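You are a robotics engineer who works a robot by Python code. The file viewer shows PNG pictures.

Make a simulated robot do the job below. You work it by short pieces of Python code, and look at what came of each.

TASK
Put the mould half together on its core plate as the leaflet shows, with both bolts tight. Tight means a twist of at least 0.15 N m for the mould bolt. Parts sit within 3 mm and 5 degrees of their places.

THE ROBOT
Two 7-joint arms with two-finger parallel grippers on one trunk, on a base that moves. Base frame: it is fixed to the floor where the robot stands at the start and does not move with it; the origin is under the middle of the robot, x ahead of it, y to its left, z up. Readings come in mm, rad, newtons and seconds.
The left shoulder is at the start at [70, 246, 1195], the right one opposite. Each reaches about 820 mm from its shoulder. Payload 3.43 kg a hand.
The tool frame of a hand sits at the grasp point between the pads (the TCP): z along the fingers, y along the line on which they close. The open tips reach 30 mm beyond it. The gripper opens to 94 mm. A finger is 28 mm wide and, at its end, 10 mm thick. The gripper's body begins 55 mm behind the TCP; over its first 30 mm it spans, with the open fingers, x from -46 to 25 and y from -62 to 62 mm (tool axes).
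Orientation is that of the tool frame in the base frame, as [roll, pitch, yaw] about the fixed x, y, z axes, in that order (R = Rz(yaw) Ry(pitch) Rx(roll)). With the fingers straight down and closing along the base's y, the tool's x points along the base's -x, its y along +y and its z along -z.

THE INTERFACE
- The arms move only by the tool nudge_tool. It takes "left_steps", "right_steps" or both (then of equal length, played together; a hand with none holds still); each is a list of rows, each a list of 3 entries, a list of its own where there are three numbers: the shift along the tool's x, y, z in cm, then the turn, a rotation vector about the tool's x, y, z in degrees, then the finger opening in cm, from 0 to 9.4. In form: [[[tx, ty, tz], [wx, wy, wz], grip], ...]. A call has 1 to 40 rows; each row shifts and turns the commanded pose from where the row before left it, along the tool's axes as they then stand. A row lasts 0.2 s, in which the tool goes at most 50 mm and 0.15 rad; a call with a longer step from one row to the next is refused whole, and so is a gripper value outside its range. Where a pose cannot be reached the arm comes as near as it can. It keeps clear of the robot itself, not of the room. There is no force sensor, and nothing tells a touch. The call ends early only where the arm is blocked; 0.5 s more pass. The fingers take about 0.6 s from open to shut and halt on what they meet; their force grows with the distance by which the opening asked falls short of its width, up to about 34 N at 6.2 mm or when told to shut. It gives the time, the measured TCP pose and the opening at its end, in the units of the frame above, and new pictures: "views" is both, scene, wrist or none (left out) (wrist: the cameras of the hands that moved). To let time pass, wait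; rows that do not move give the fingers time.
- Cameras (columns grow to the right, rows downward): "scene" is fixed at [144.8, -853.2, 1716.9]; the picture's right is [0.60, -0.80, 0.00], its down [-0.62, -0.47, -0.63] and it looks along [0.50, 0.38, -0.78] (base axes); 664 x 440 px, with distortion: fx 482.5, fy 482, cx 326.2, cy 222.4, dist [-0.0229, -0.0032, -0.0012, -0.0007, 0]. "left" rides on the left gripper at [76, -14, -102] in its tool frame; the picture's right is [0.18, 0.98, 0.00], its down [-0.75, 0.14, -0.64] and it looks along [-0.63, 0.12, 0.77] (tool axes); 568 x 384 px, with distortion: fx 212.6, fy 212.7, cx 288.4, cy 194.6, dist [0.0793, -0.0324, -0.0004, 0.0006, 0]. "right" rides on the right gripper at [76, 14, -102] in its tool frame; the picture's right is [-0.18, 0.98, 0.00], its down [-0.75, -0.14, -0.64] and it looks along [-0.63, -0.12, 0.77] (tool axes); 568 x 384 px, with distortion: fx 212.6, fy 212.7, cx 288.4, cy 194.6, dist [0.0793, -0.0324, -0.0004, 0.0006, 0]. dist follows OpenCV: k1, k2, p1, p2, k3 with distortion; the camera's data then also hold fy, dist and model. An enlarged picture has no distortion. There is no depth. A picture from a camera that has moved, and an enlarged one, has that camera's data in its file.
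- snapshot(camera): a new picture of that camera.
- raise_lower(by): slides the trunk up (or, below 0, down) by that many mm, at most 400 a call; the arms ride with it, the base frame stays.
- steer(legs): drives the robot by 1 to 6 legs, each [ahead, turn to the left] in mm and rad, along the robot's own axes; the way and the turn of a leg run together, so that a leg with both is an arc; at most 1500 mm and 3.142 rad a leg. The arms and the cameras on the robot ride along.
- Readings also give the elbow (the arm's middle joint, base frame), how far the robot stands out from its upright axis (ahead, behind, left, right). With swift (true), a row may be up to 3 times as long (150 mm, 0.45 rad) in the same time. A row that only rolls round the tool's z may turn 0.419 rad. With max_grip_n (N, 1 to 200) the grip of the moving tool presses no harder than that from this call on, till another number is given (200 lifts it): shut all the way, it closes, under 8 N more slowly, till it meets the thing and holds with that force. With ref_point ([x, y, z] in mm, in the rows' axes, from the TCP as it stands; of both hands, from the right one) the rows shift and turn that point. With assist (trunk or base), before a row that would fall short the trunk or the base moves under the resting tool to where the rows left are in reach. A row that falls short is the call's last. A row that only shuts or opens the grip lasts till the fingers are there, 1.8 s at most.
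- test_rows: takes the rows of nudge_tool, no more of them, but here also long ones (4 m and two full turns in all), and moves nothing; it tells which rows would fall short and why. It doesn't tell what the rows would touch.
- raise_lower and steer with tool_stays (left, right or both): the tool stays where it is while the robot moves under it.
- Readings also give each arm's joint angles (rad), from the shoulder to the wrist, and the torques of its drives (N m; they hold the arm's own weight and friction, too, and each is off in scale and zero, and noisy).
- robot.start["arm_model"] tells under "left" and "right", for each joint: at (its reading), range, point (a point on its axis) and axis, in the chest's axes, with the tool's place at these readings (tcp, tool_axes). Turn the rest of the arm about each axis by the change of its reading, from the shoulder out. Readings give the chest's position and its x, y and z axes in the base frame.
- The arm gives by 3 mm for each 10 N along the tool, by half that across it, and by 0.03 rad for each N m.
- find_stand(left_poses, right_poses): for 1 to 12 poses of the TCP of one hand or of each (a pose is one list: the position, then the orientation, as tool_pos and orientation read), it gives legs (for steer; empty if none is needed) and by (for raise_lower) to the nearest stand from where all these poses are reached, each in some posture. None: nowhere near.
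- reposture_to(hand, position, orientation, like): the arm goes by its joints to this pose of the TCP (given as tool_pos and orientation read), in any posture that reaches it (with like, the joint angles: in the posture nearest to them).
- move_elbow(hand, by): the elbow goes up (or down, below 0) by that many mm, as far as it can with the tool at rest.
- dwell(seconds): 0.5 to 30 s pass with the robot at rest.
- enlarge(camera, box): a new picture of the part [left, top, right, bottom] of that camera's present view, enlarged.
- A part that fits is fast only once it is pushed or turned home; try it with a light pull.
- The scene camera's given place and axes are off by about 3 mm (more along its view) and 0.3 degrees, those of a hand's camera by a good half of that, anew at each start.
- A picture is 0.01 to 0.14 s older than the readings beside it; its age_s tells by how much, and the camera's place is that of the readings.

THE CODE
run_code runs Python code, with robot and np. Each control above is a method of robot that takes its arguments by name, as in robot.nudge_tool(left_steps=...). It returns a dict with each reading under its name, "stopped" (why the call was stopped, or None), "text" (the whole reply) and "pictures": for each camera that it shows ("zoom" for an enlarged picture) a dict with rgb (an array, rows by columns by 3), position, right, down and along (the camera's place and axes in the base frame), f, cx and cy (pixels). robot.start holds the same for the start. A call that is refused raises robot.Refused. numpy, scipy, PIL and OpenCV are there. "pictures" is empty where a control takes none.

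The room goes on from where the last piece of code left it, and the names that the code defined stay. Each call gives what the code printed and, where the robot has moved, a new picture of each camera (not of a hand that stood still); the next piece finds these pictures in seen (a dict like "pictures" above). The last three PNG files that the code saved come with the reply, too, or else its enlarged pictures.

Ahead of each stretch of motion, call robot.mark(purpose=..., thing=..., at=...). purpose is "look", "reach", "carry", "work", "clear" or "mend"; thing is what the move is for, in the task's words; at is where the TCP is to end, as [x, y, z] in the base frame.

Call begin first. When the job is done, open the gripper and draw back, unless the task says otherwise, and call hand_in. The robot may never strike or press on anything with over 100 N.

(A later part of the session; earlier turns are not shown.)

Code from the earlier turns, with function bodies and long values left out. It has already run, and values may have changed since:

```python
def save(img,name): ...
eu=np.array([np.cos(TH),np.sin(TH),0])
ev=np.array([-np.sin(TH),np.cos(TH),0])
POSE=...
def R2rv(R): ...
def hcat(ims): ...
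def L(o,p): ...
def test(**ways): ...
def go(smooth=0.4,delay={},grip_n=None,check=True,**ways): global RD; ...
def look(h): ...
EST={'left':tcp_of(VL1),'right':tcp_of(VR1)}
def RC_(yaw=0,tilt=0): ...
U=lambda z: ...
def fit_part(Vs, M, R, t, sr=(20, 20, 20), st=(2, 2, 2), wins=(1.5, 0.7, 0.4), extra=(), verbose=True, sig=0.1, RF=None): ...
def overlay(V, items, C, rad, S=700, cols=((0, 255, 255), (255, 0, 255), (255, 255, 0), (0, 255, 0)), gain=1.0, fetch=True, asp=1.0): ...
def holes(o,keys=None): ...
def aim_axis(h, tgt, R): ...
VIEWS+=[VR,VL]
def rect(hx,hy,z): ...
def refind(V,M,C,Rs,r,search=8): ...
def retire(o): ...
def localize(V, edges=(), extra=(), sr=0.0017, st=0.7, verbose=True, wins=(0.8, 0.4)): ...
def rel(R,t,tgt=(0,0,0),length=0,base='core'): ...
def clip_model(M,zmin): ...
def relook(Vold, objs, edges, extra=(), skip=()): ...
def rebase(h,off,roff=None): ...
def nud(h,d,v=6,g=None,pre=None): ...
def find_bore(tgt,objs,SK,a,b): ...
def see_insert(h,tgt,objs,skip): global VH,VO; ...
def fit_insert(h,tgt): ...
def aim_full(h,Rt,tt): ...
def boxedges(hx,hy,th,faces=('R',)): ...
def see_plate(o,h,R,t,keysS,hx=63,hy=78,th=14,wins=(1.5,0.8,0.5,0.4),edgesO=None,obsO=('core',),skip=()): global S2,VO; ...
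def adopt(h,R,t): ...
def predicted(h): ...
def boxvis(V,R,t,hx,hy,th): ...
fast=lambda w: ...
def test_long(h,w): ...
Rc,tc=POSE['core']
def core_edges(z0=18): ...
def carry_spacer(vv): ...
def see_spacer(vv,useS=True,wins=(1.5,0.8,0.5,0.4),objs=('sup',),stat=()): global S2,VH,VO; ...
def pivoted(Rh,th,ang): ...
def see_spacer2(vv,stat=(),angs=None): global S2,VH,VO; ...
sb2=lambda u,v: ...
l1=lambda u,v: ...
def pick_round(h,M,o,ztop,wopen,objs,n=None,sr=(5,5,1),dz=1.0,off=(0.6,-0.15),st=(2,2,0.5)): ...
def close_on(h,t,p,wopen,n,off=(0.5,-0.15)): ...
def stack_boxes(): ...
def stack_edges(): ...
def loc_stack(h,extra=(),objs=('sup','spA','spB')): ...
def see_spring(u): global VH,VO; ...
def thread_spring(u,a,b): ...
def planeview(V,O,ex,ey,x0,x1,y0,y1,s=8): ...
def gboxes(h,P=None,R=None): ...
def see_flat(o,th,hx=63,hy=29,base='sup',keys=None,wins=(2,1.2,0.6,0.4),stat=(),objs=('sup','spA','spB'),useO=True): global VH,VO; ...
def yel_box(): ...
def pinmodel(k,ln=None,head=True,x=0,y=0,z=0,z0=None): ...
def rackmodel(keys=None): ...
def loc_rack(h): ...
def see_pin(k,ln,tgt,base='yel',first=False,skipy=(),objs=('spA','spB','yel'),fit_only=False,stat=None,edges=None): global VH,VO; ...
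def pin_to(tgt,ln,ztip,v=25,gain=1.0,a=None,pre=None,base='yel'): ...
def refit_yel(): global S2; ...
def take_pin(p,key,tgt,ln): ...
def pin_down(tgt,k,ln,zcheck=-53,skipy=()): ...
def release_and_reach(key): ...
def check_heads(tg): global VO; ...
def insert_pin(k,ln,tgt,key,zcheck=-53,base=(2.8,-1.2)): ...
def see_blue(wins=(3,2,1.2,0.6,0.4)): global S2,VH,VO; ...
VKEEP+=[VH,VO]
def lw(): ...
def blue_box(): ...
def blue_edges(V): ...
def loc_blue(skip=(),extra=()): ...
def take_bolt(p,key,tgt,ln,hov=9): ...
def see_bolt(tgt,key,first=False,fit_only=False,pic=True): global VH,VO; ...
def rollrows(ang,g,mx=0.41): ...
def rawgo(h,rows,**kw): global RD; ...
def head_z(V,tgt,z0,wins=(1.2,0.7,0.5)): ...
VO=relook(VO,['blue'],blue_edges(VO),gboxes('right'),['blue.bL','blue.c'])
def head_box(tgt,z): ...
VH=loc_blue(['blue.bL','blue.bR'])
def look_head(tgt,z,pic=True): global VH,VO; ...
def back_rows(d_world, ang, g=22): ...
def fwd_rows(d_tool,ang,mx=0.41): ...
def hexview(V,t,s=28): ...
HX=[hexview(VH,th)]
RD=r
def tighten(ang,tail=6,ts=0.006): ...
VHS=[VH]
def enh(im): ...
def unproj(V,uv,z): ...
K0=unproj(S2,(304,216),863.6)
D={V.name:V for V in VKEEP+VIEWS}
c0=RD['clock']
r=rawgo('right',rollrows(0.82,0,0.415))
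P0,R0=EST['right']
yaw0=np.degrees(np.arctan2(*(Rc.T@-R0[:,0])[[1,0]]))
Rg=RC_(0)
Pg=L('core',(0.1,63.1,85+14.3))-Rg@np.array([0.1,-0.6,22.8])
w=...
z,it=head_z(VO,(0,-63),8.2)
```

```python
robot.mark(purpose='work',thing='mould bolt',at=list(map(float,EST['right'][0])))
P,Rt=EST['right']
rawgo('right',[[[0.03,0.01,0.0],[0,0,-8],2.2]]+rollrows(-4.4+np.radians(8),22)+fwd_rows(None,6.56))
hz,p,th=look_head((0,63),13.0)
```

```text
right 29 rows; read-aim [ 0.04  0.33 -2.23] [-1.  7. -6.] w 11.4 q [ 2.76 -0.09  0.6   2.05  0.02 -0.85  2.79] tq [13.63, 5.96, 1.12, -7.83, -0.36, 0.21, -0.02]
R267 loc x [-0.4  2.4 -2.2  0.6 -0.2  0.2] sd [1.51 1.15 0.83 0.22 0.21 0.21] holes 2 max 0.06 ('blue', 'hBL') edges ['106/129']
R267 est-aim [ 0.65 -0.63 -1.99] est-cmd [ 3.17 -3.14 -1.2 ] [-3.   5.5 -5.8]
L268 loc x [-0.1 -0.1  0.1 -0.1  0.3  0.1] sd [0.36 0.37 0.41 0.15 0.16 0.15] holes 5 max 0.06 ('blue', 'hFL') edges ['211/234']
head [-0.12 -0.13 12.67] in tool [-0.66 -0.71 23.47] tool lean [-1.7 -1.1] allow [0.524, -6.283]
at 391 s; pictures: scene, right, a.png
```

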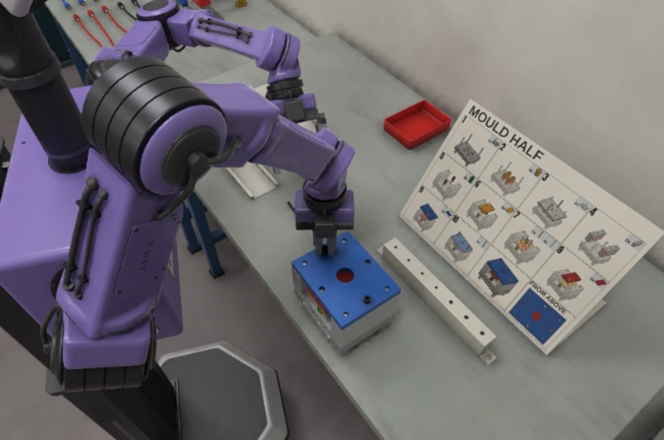

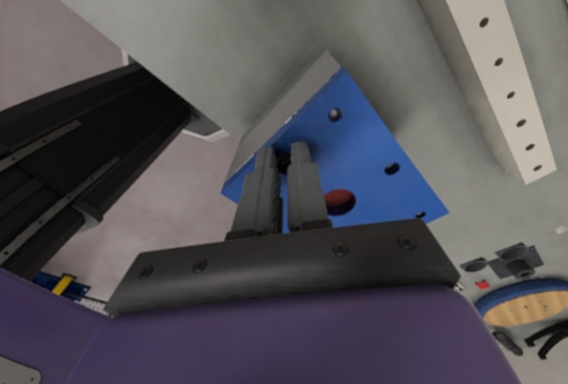

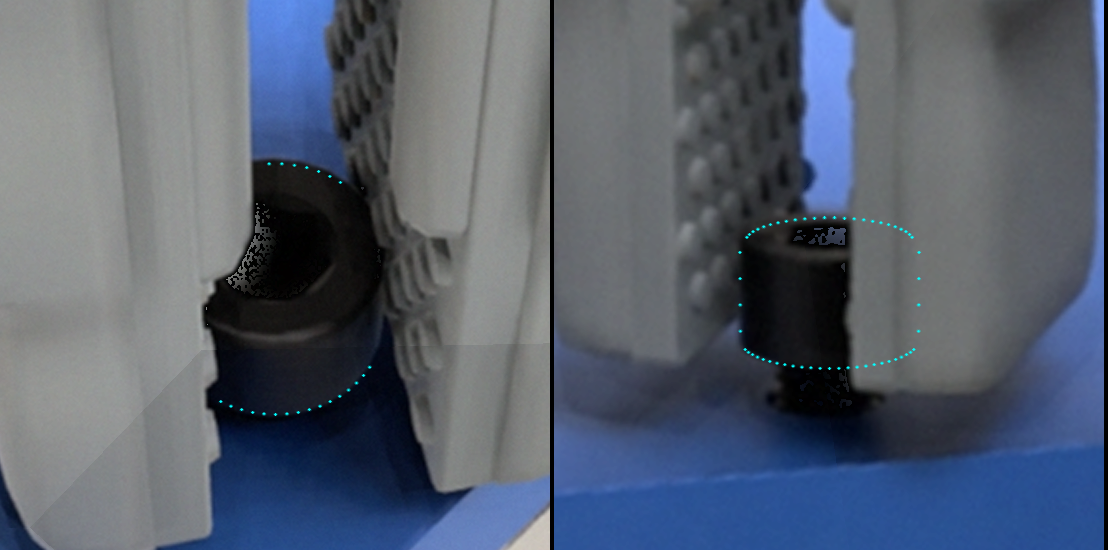

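```python
for i in range(3):
    z=hz[2]; dz=-1.3-0.4*(p[2]-23.6)
    P,Rt=EST['right']; d=0.4*(Rt@np.array([p[0]-0.1,0,0]))*[1,1,0]+U(dz)
    rawgo('right',back_rows(d,6.56)+fwd_rows(None,6.56))
    hz,p,th=look_head((0,63),z-1.3)
    assert abs(z-hz[2]-1.3)<0.5 and 21.5<p[2]<27
```

```text
right 35 rows; read-aim [-1.27  1.45  0.81] [-2.  0. -7.] w 11.9 q [ 2.76 -0.09  0.6   2.06  0.   -0.85  2.8 ] tq [11.93, 5.81, 2.7, -7.29, -0.01, 0.47, -0.06]
R269 loc x [ 0.2  1.9 -1.5  1.2 -0.4  0.4] sd [1.51 1.13 0.85 0.22 0.2  0.21] holes 2 max 0.03 ('blue', 'hBL') edges ['106/128']
R269 est-aim [0.07 0.08 0.19] est-cmd [ 3.24 -3.05 -1.01] [ -4.2   3.7 -10.7]
L270 loc x [ 0.1  0.3 -0.2  0.1 -0.3  0.2] sd [0.38 0.37 0.41 0.15 0.16 0.15] holes 5 max 0.11 ('blue', 'hBR') edges ['214/233']
head [-0.13 -0.1  11.38] in tool [-0.46 -0.76 23.7 ] tool lean [ 0.3 -1.7] allow [0.524, -6.283]
right 35 rows; read-aim [-1.96  1.4  -0.14] [-3.  3.  6.] w 11.8 q [ 2.75 -0.08  0.61  2.06 -0.02 -0.85  2.81] tq [13.03, 6.81, 2.09, -6.54, -0.1, 0.06, -0.14]
R271 loc x [ 0.   1.7 -0.2  1.2 -0.9  0.9] sd [1.5  1.11 0.82 0.22 0.19 0.21] holes 2 max 0.06 ('blue', 'hBL') edges ['112/128']
R271 est-aim [-0.19 -0.09  0.33] est-cmd [ 3.04 -3.15 -0.68] [-7.3  4.8 -3.8]
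L272 loc x [ 0.1 -0.   0.3 -0.1  0.1 -0.1] sd [0.36 0.37 0.41 0.15 0.16 0.15] holes 5 max 0.06 ('blue', 'hFL') edges ['207/233']
head [-0.2  -0.15 10.02] in tool [-0.04 -0.8  24.05] tool lean [ 0.3 -5. ] allow [0.524, -6.283]
right 35 rows; read-aim [-0.93  0.53  0.11] [ 8. -3. -4.] w 11.7 q [ 2.74 -0.07  0.61  2.06 -0.04 -0.84  2.81] tq [12.13, 5.59, 1.05, -7.01, -0.33, 0.15, -0.04]
R273 loc x [-0.6  2.6 -2.3  0.3 -0.2  0.3] sd [1.52 1.18 0.85 0.22 0.21 0.21] holes 2 max 0.10 ('blue', 'hBL') edges ['103/127']
R273 est-aim [-0.06 -0.23  0.26] est-cmd [ 2.98 -3.39 -0.42] [-0.6  1.1 -4.8]
L274 loc x [ 0.2  0.1 -0.2  0.   0.3  0. ] sd [0.36 0.38 0.41 0.15 0.16 0.15] holes 5 max 0.07 ('blue', 'gB') edges ['201/230']
head [-0.2  -0.09  8.62] in tool [ 0.08 -0.91 24.23] tool lean [1.7 2.6] allow [0.524, -6.283]
at 417 s; pictures: scene, right, a.png
```

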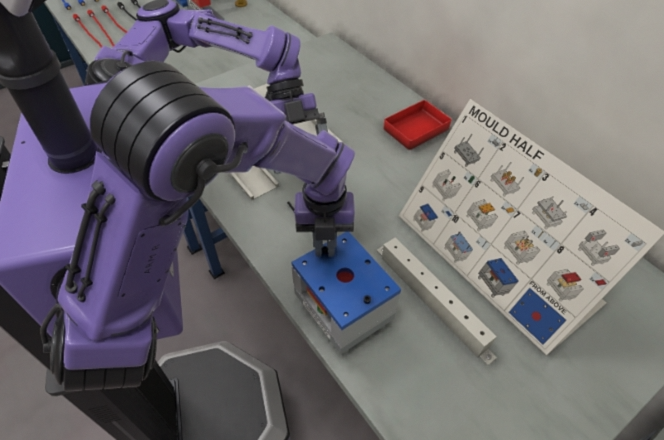

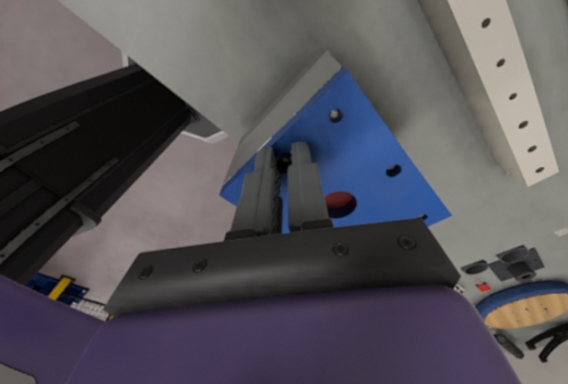

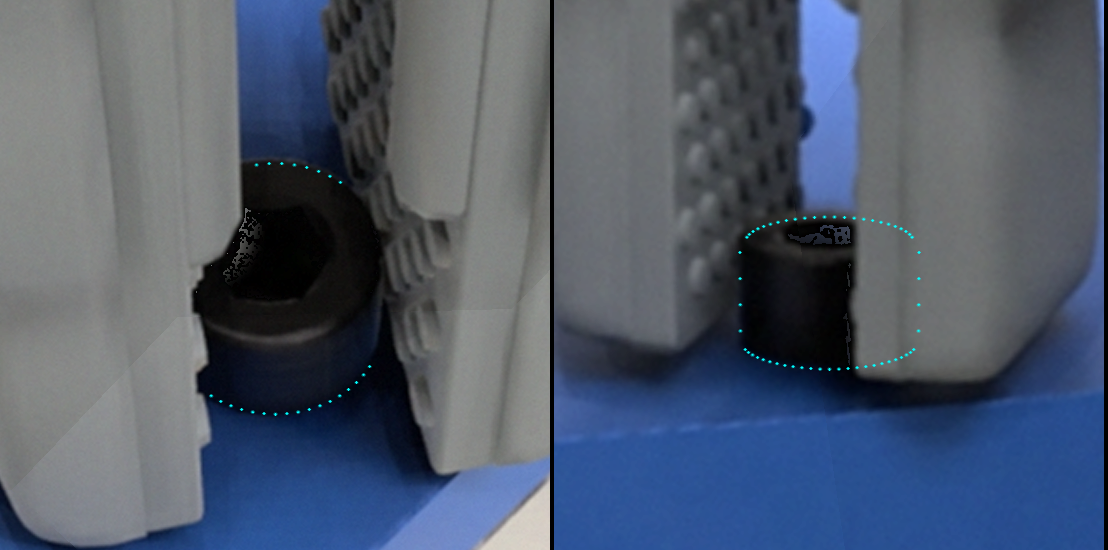

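```python
rawgo('right',back_rows([0,0,-0.4],5.6))
hz,p,th=look_head((0,63),8.6); HL=[(0,hexview(VH,L('core',(-0.15,62.9,93.6))))]
P,Rt=EST['right'];p=Rt.T@(L('core',(-0.15,62.9,93.6))-P);print('head in tool',p)
d=np.array([p[0]-0.1,p[1]+0.6,p[2]-23.3]); d=None if np.abs(d).max()<0.9 else 0.7*d
rawgo('right',fwd_rows(d,2.05)); tot=2.05; TW=[]
def step(a):
    global tot,VH
    r=rawgo('right',rollrows(a,0)); tot+=a; TW.append((round(tot,2),round(r['right_joint torques'][6]+0.06,2)));print(TW[-1])
    VH=loc_blue(['blue.bL','blue.bR'],head_box((0,63),9)+head_box((0,-63),9)); overlay(VH,[],L('core',(0,63,93)),14,400)
    HL.append((tot,hexview(VH,L('core',(-0.15,62.9,93.1)))))
for i in range(4): step(0.3)
save(hcat([enh(h[1]) for h in HL[:3]]),'a.png');save(hcat([enh(h[1]) for h in HL[3:]]),'b.png')
```

```text
right 16 rows; read-aim [1.63 2.76 0.85] [-2.  4. -0.] w 21.8 q [ 1.71  0.55  1.53  2.05 -0.86 -1.87 -1.69] tq [13.93, -0.16, 8.92, -0.53, -0.08, 0.09, -0.05]
R275 loc x [ 0.5  2.9 -0.5  0.  -0.4  1. ] sd [1.29 1.04 0.74 0.18 0.18 0.19] holes 4 max 0.12 ('blue', 'hFL') edges ['137/137']
R275 est-aim [1.67 0.85 1.65] est-cmd [ 4.64 -2.54  1.23] [-5.   4.4 -3.1]
L276 loc x [ 0.1  0.2 -0.1 -0.  -0.1  0.1] sd [0.37 0.38 0.41 0.15 0.16 0.15] holes 5 max 0.28 ('blue', 'gF') edges ['201/223']
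head [ 0.28 -0.11  9.66] in tool [-1.62  0.19 24.44] tool lean [-0.1 -2.7] allow [6.109, -1.92]
head in tool [-2.03  0.06 25.5 ]
right 7 rows; read-aim [-2.33 -0.17  0.74] [ 2. -5. -7.] w 10.3 q [ 2.07  0.49  1.18  2.06 -0.81 -1.49  0.13] tq [12.51, 0.34, 6.22, -1.67, 0.09, -0.28, -0.04]
right 1 rows; read-aim [-2.53 -0.17  0.74] [ 3. -8. -3.] w 10.3 q [ 2.13  0.47  1.13  2.07 -0.79 -1.43  0.39] tq [12.9, 0.55, 6.27, -2.0, -0.07, -0.38, 0.0]
(2.35, 0.06)
R277 loc x [ 0.2  0.9 -3.5  1.1 -0.2  0. ] sd [1.22 1.13 0.69 0.19 0.19 0.13] holes 4 max 0.09 ('blue', 'hBR') edges ['79/79']
R277 est-aim [-1.7   0.04  0.91] est-cmd [ 2.93 -2.51  2.15] [-2.9 -3.8 -3.2]
right 1 rows; read-aim [-0.83 -0.01 -0.17] [ 1.  1. -2.] w 10.3 q [ 2.2   0.43  1.07  2.07 -0.75 -1.36  0.64] tq [13.52, 1.17, 6.48, -2.57, -0.24, -0.47, -0.01]
(2.65, 0.05)
R278 loc x [ 0.8  1.2 -2.   0.9  0.4  0.4] sd [1.15 0.82 0.65 0.16 0.15 0.13] holes 4 max 0.06 ('blue', 'hBR') edges ['115/117']
R278 est-aim [0.01 0.29 0.07] est-cmd [ 2.94 -2.22  2.22] [-3.4 -1.9 -2.6]
right 1 rows; read-aim [-0.94 -0.09 -0.34] [1. 0. 1.] w 10.3 q [ 2.25  0.41  1.03  2.07 -0.73 -1.31  0.9 ] tq [13.2, 1.28, 6.37, -2.71, 0.08, -0.34, -0.03]
(2.95, 0.03)
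R279 loc x [ 0.4  3.1 -4.3  0.9  0.9  0.8] sd [0.9  0.81 0.66 0.13 0.14 0.13] holes 5 max 0.08 ('blue', 'hBR') edges ['133/133']
R279 est-aim [ 0.11  0.3  -0.11] est-cmd [ 3.04 -1.92  2.11] [-3.2 -1.6  4.4]
right 1 rows; read-aim [-0.94 -0.29 -0.24] [ 4.  4. -6.] w 10.3 q [ 2.3   0.37  0.97  2.06 -0.69 -1.25  1.14] tq [11.98, 1.47, 4.98, -2.98, 0.0, -0.83, 0.03]
(3.25, 0.09)
R280 loc x [-0.7  1.9 -1.9  0.4  0.1  0.5] sd [0.83 0.85 0.64 0.13 0.14 0.15] holes 5 max 0.06 ('blue', 'hFL') edges ['169/169']
R280 est-aim [0.22 0.18 0.06] est-cmd [ 3.26 -1.75  2.17] [0.5 1.  1.2]
at 426 s; pictures: scene, right, a.png, b.png
```

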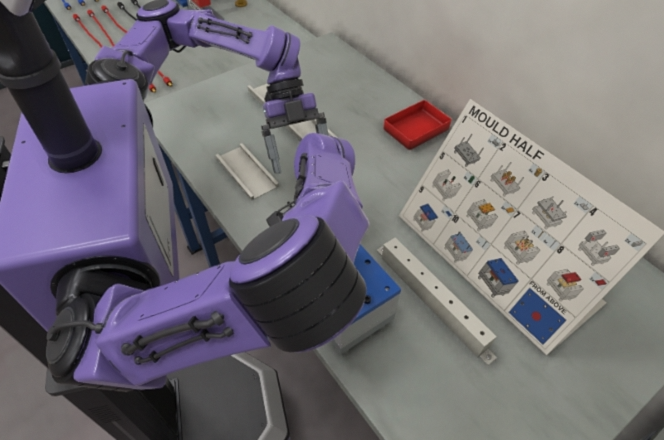

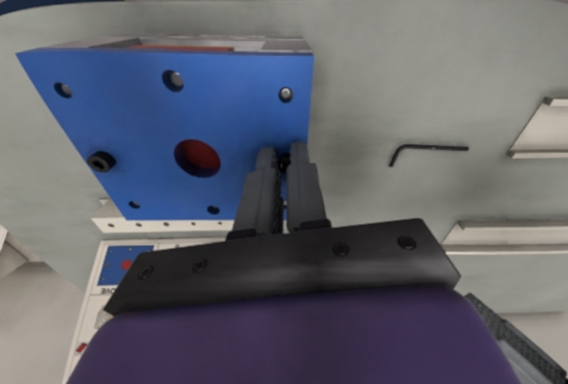

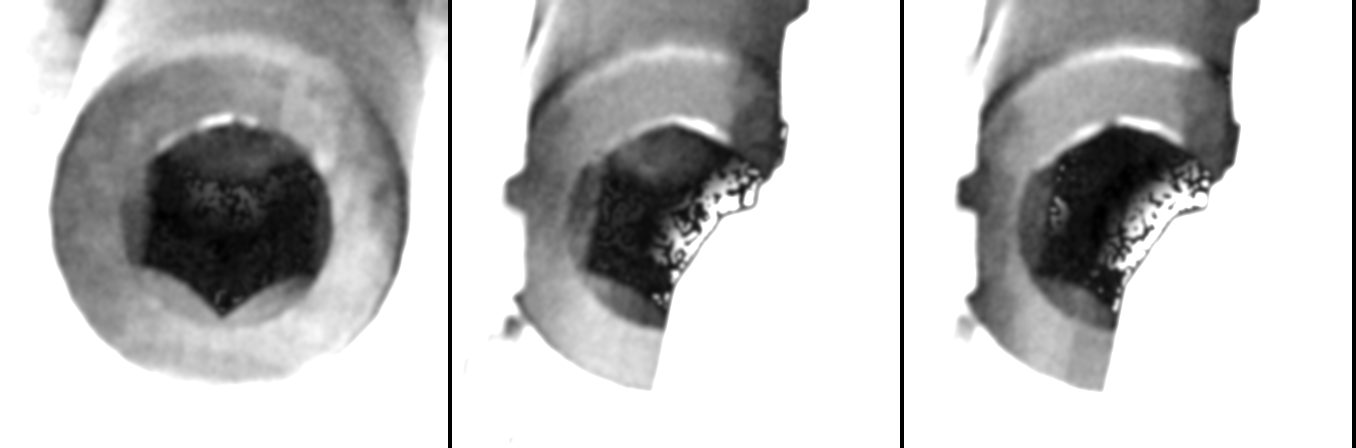

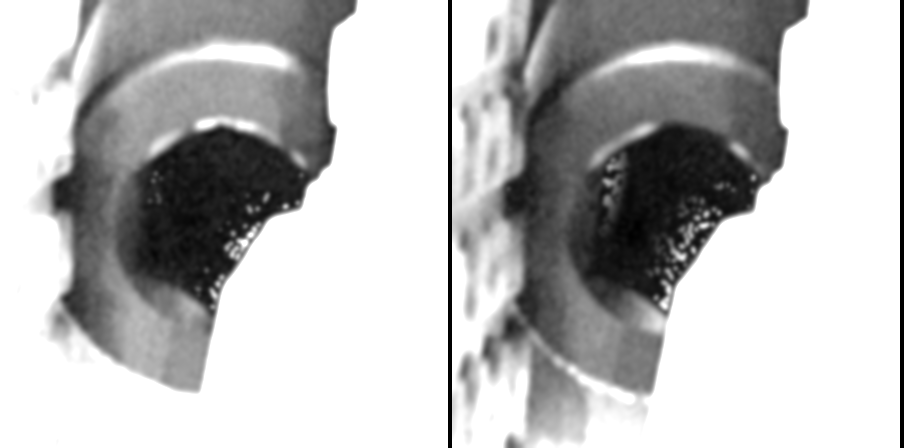

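```python
for i in range(3): step(0.27)
save(hcat([enh(h[1]) for h in HL[-3:]]),'a.png')
print(RD["right joints allow a turn about the tool's z of"])
```

```text
right 1 rows; read-aim [ 0.04  0.83 -1.49] [-3. -1. -3.] w 10.4 q [ 2.37  0.33  0.92  2.06 -0.64 -1.18  1.35] tq [11.77, 1.47, 3.96, -2.96, 0.06, -0.75, 0.14]
(3.52, 0.2)
R281 loc x [ 0.4  2.1 -3.3  0.5 -0.9  0.7] sd [1.07 1.08 0.78 0.19 0.13 0.21] holes 4 max 0.14 ('blue', 'hBR') edges ['156/160']
R281 est-aim [ 0.14  0.23 -0.38] est-cmd [ 3.4  -1.52  1.79] [-2.5  1.5  1.2]
right 1 rows; read-aim [-0.39  1.   -1.12] [ 1. -4.  7.] w 11.1 q [ 2.41  0.3   0.88  2.07 -0.61 -1.13  1.56] tq [11.96, 1.79, 3.8, -2.73, 0.1, -0.58, 0.19]
(3.79, 0.25)
R282 loc x [-0.6  3.1 -6.1 -0.2 -0.5  0.8] sd [1.3  1.15 0.9  0.21 0.14 0.24] holes 3 max 0.10 ('blue', 'hFR') edges ['155/180']
R282 est-aim [-0.13  0.25  0.02] est-cmd [ 3.26 -1.26  1.82] [-1.7 -1.6 14.7]
right 1 rows; read-aim [-0.06  1.65 -0.84] [  1.   2. -15.] w 11.9 q [ 2.48  0.24  0.83  2.07 -0.54 -1.07  1.76] tq [11.89, 3.19, 2.44, -3.41, -0.36, -0.78, 0.1]
(4.06, 0.16)
R283 loc x [-1.3  4.  -5.1  0.5 -0.9  1. ] sd [1.31 0.97 0.72 0.2  0.14 0.22] holes 3 max 0.18 ('blue', 'hFR') edges ['113/141']
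R283 est-aim [0.02 0.92 0.46] est-cmd [ 3.28 -0.34  2.28] [-1.3  1.1  5.9]
[2.094, -5.934]
at 428 s; pictures: scene, right, a.png
```

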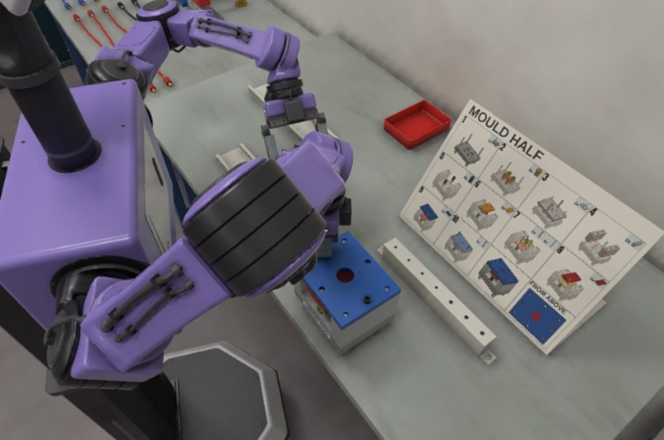

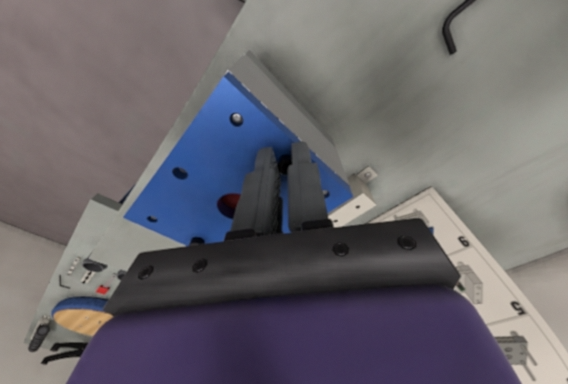

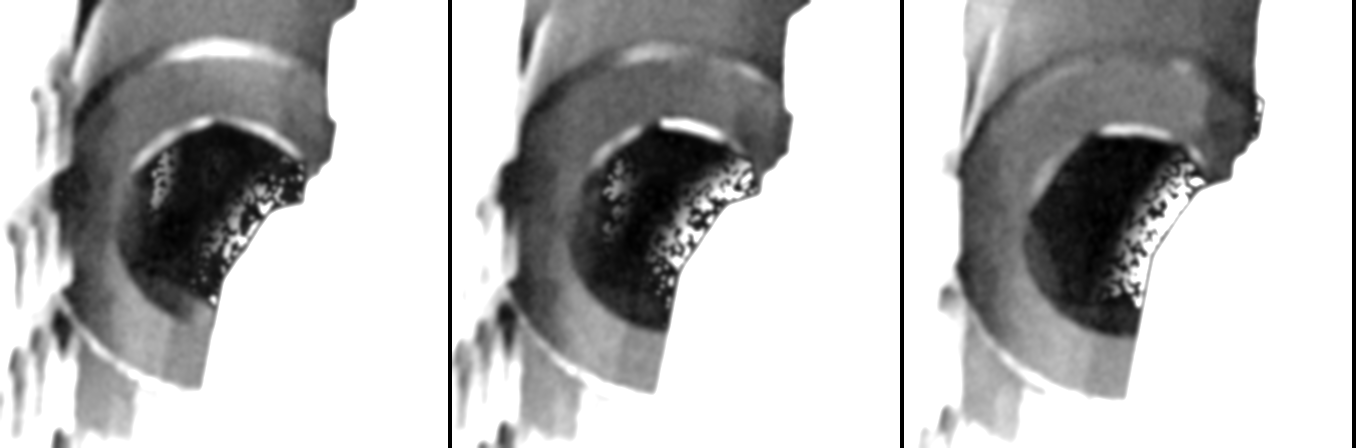

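```python
P0,R0=EST['right']
robot.mark(purpose='clear',thing='mould bolt',at=list(map(float,P0+U(20))))
go(right=[(P0,R0,22,20,0.3)],smooth=0.2)
rebase('right',(2.7,-1.8,0.6),(-2,2.5,0)); P0,R0=EST['right']
yaw0=np.degrees(np.arctan2(*(Rc.T@-R0[:,0])[[1,0]]));print('yaw now',yaw0)
Rg=RC_(yaw0); HR=L('core',(-0.25,-63.15,93.15)); Pg=HR-Rg@np.array([0.1,-0.6,24.8])
robot.mark(purpose='reach',thing='mould bolt',at=list(map(float,Pg)))
go(right=[(P0+U(12),Rg,22,70),(L('core',(0,20,P0[2]-tc[2]+24)),Rg,24,150),(Pg+U(22),Rg,24,150),(Pg+U(7),Rg,24,60),(Pg,Rg,24,40)])
hz,p,th=look_head((0,-63),8.15)
P,Rt=EST['right'];p=Rt.T@(HR-P);print('head in tool',p)
HR_=[(0,hexview(VH,HR))]
z,it=head_z(VO,(0,63),8.2);print('head L',z)
save(hcat([enh(HR_[0][1]),overlay(VO,[it],it[2]-U(5),16,448,gain=1.6)]),'b.png')
```

```text
right 3 rows; read-aim [-3.18 -0.37 -2.  ] [ -0.   1. -12.] w 21.9 q [ 2.48  0.24  0.82  2.07 -0.54 -1.06  1.76] trunk 62.0
yaw now -35.67206310552789
right 10 rows; read-aim [-0.17  1.18 -1.15] [-2.  3. -6.] w 23.9 q [ 2.5   0.56  0.64  2.08 -0.65 -1.19  1.57] trunk 62.0
R284 loc x [ 0.2  1.9 -2.3 -0.  -0.2  1.2] sd [1.24 1.12 0.66 0.2  0.18 0.13] holes 4 max 0.10 ('blue', 'gF') edges ['83/83']
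R284 est-aim [0.04 0.78 0.39] est-cmd [ 2.75 -1.02  1.32] [-3.1  4.7 -1.7]
L285 loc x [ 0.3  0.1 -0.2 -0.1 -0.1  0. ] sd [0.35 0.36 0.41 0.14 0.17 0.15] holes 6 max 0.17 ('blue', 'hFR') edges ['225/245']
head [-0.66  0.28  9.55] in tool [ 0.07 -0.93 23.79] tool lean [-1.8 -1.7] allow [2.443, -5.585]
head in tool [-0.52 -1.03 25.19]
head L [0.15 0.33 8.47]
at 432 s; pictures: scene, right, a.png, b.png
```

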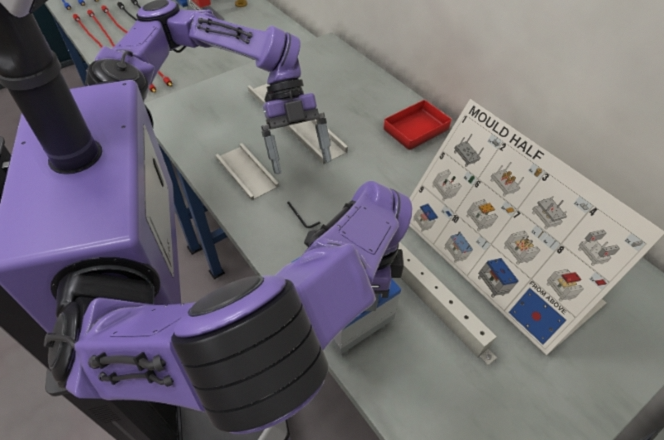

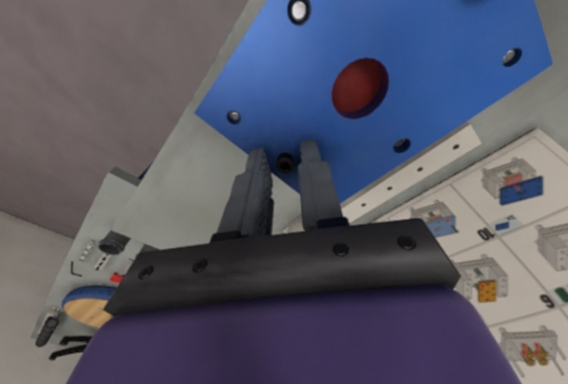

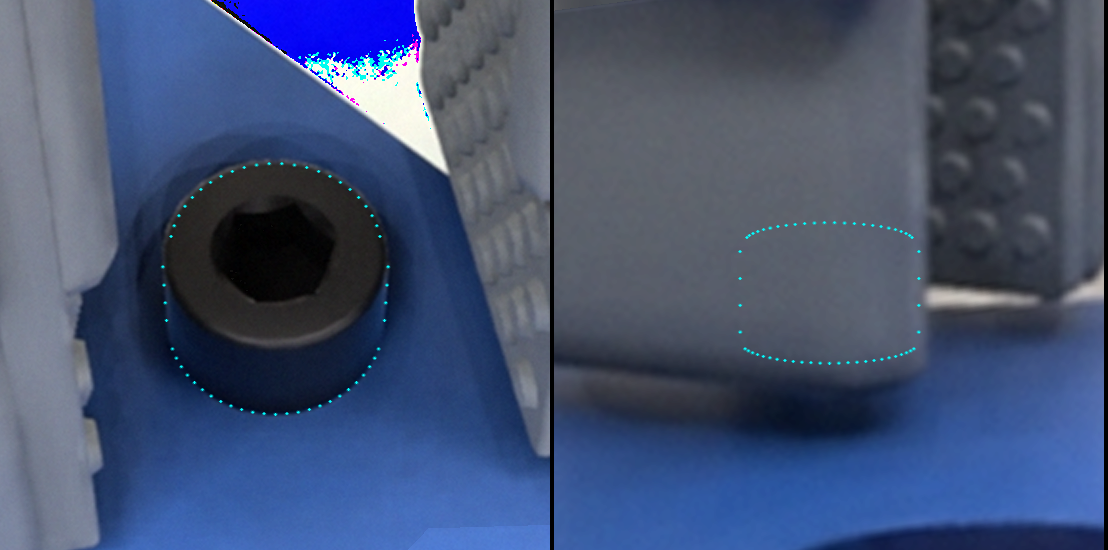

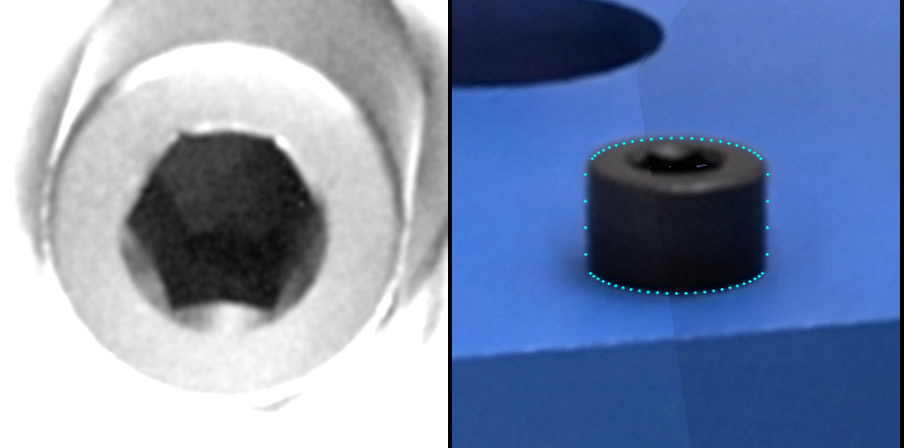

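```python
robot.mark(purpose='work',thing='mould bolt',at=list(map(float,EST['right'][0])))
tot=0;TR=[]
def stepR(a,close=False):
    global tot,VH
    r=rawgo('right',fwd_rows(None,a) if close else rollrows(a,0)); tot+=a; TR.append((round(tot,2),round(r['right_joint torques'][6]+0.06,2)));print(TR[-1])
    VH=loc_blue(['blue.bL','blue.bR'],head_box((0,63),9)+head_box((0,-63),9)); overlay(VH,[],HR,14,400)
    HR_.append((tot,hexview(VH,HR)))
stepR(0.1,True)
if TR[-1][1]<0.23: stepR(0.1)
save(hcat([enh(h[1]) for h in HR_]),'a.png')
```

```text
right 2 rows; read-aim [-0.52  0.2  -1.34] [-2. -0.  5.] w 12.1 q [ 2.52  0.54  0.61  2.08 -0.63 -1.16  1.64] tq [13.04, -1.76, 6.98, -3.83, 0.24, 0.73, -0.02]
(0.1, 0.04)
R286 loc x [ 0.3  4.1 -6.   0.  -0.8  1. ] sd [1.23 1.23 0.68 0.22 0.19 0.13] holes 5 max 0.19 ('blue', 'gF') edges ['74/81']
R286 est-aim [-0.14 -0.36  0.12] est-cmd [ 2.6  -1.37  1.45] [-5.   5.5 11. ]
right 1 rows; read-aim [-0.38  0.66 -1.27] [-1.  1. -9.] w 11.7 q [ 2.53  0.51  0.59  2.08 -0.61 -1.14  1.71] tq [12.07, -1.63, 6.35, -3.4, 0.37, 0.78, -0.02]
(0.2, 0.04)
R287 loc x [-0.3  4.  -4.4  0.4 -0.4  1.5] sd [1.21 1.24 0.68 0.22 0.18 0.11] holes 5 max 0.17 ('blue', 'gF') edges ['77/79']
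R287 est-aim [0.07 0.04 0.18] est-cmd [ 2.67 -1.33  1.62] [-5.9  6.   8.4]
at 434 s; pictures: scene, right, a.png
```

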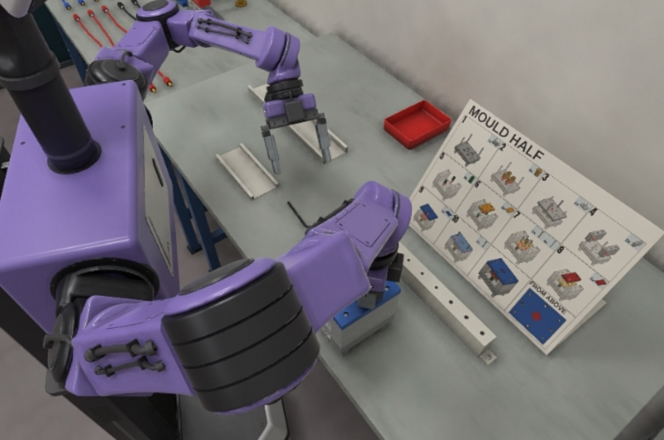

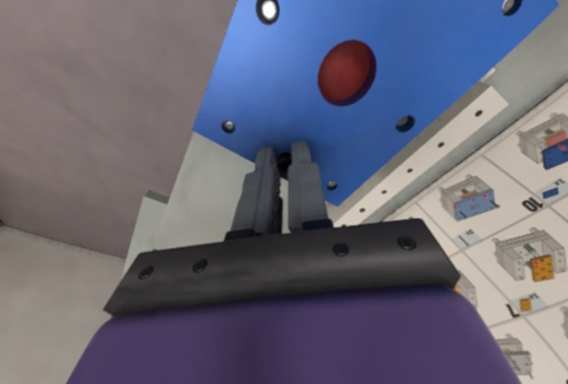

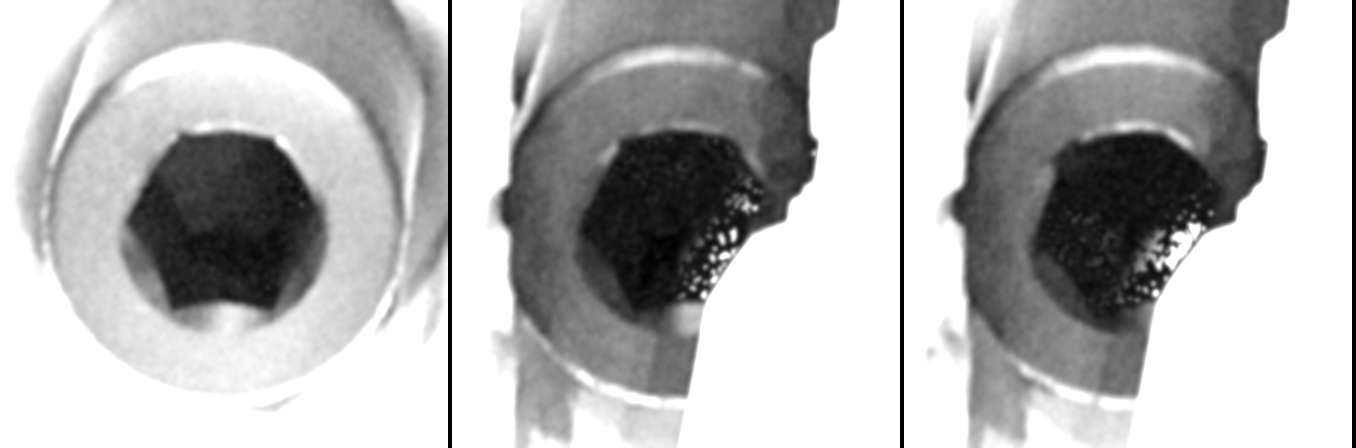

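```python
P0,R0=EST['right']
Pe=L('core',(-10,-215,200))
robot.mark(purpose='clear',thing='mould bolt',at=list(map(float,Pe)))
go(right=[(P0,R0,24,20,0.3)],smooth=0.2)
P0,R0=EST['right']
w=[(P0+U(15),R0,26,70),(P0+U(60),RC_(-35),50,160),(Pe,RC_(0),94,200)]
go(right=w)
S2=look('scene')
R,t=fit_part(S2,holes('blue',['hFL','hFR','hBL','hBR','gF','gB'])+boxvis(S2,*POSE['blue'],63,78,14),*POSE['blue'],sr=(3,3,5),st=(1,1,0.3),wins=(1.2,0.8,0.5),verbose=False);print('blue vs core',Rc.T@(t-tc),R2rv(Rc.T@R)*1000)
VO=relook(VO,['blue'],blue_edges(VO),gboxes('right')+head_box((0,63),9),['blue.bL','blue.bR','blue.c'])
its=[]
for tg in((0,63),(0,-63)):
    z,it=head_z(VO,tg,8.2);print('head',tg,z);its.append(it)
VH=look('right')
save(overlay(S2,[],L('core',(0,0,40)),125,1000,gain=1.25),'a.png')
save(hcat([overlay(VO,[],L('core',(0,0,50)),110,800,gain=1.3),overlay(VH,[],L('core',(0,0,50)),110,800,gain=1.3)]),'b.png')
```

```text
right 3 rows; read-aim [ 0.26  1.12 -1.34] [  6.  -5. -15.] w 23.8 q [ 2.53  0.52  0.59  2.08 -0.61 -1.13  1.72] trunk 62.0
right 10 rows; read-aim [-3.88 -1.12 -3.3 ] [ 9. -5. -9.] w 91.6 q [ 2.6   0.99  0.64  1.88 -0.56 -1.71  0.78] trunk 62.0
blue vs core [-0.28 -0.33 84.95] [-0.12  0.4  -5.61]
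L289 loc x [ 0.2  0.1 -0.  -0.1 -0.1  0.1] sd [0.34 0.37 0.4  0.14 0.16 0.14] holes 6 max 0.16 ('blue', 'hFR') edges ['240/257']
head (0, 63) [0.15 0.3  8.46]
head (0, -63) [-0.07  0.04  8.41]
at 437 s; pictures: scene, right, a.png, b.png
```

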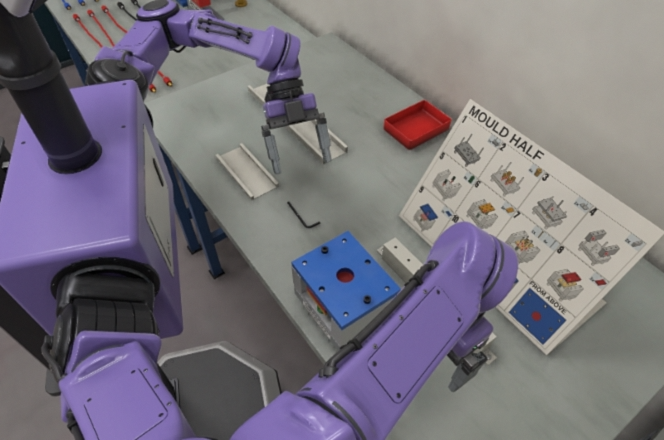

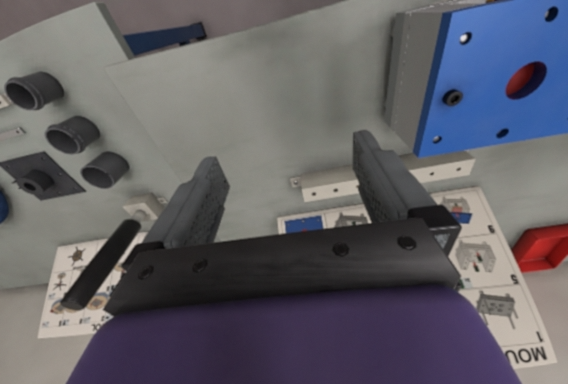

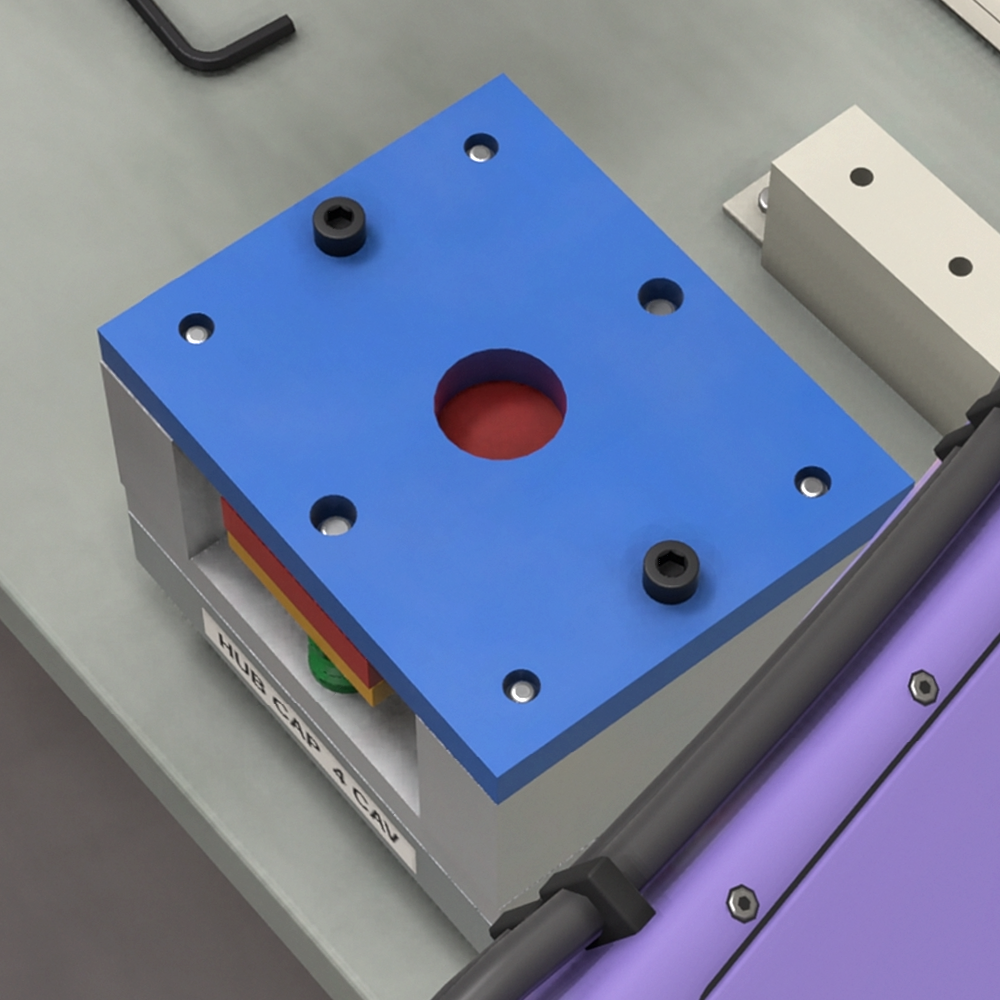

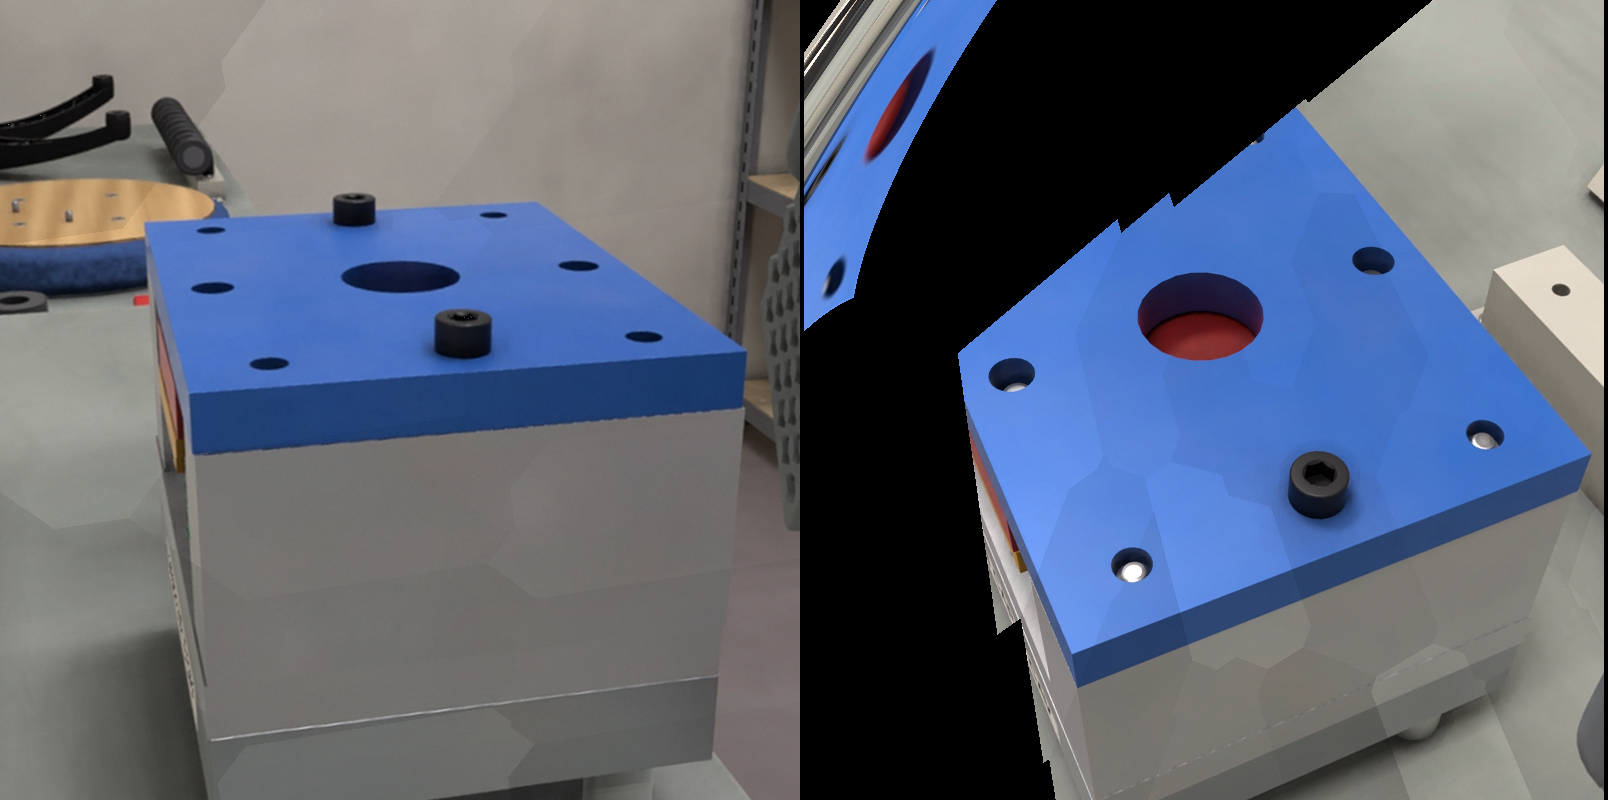

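Request:
hand_in()

```text
Handed in.
```

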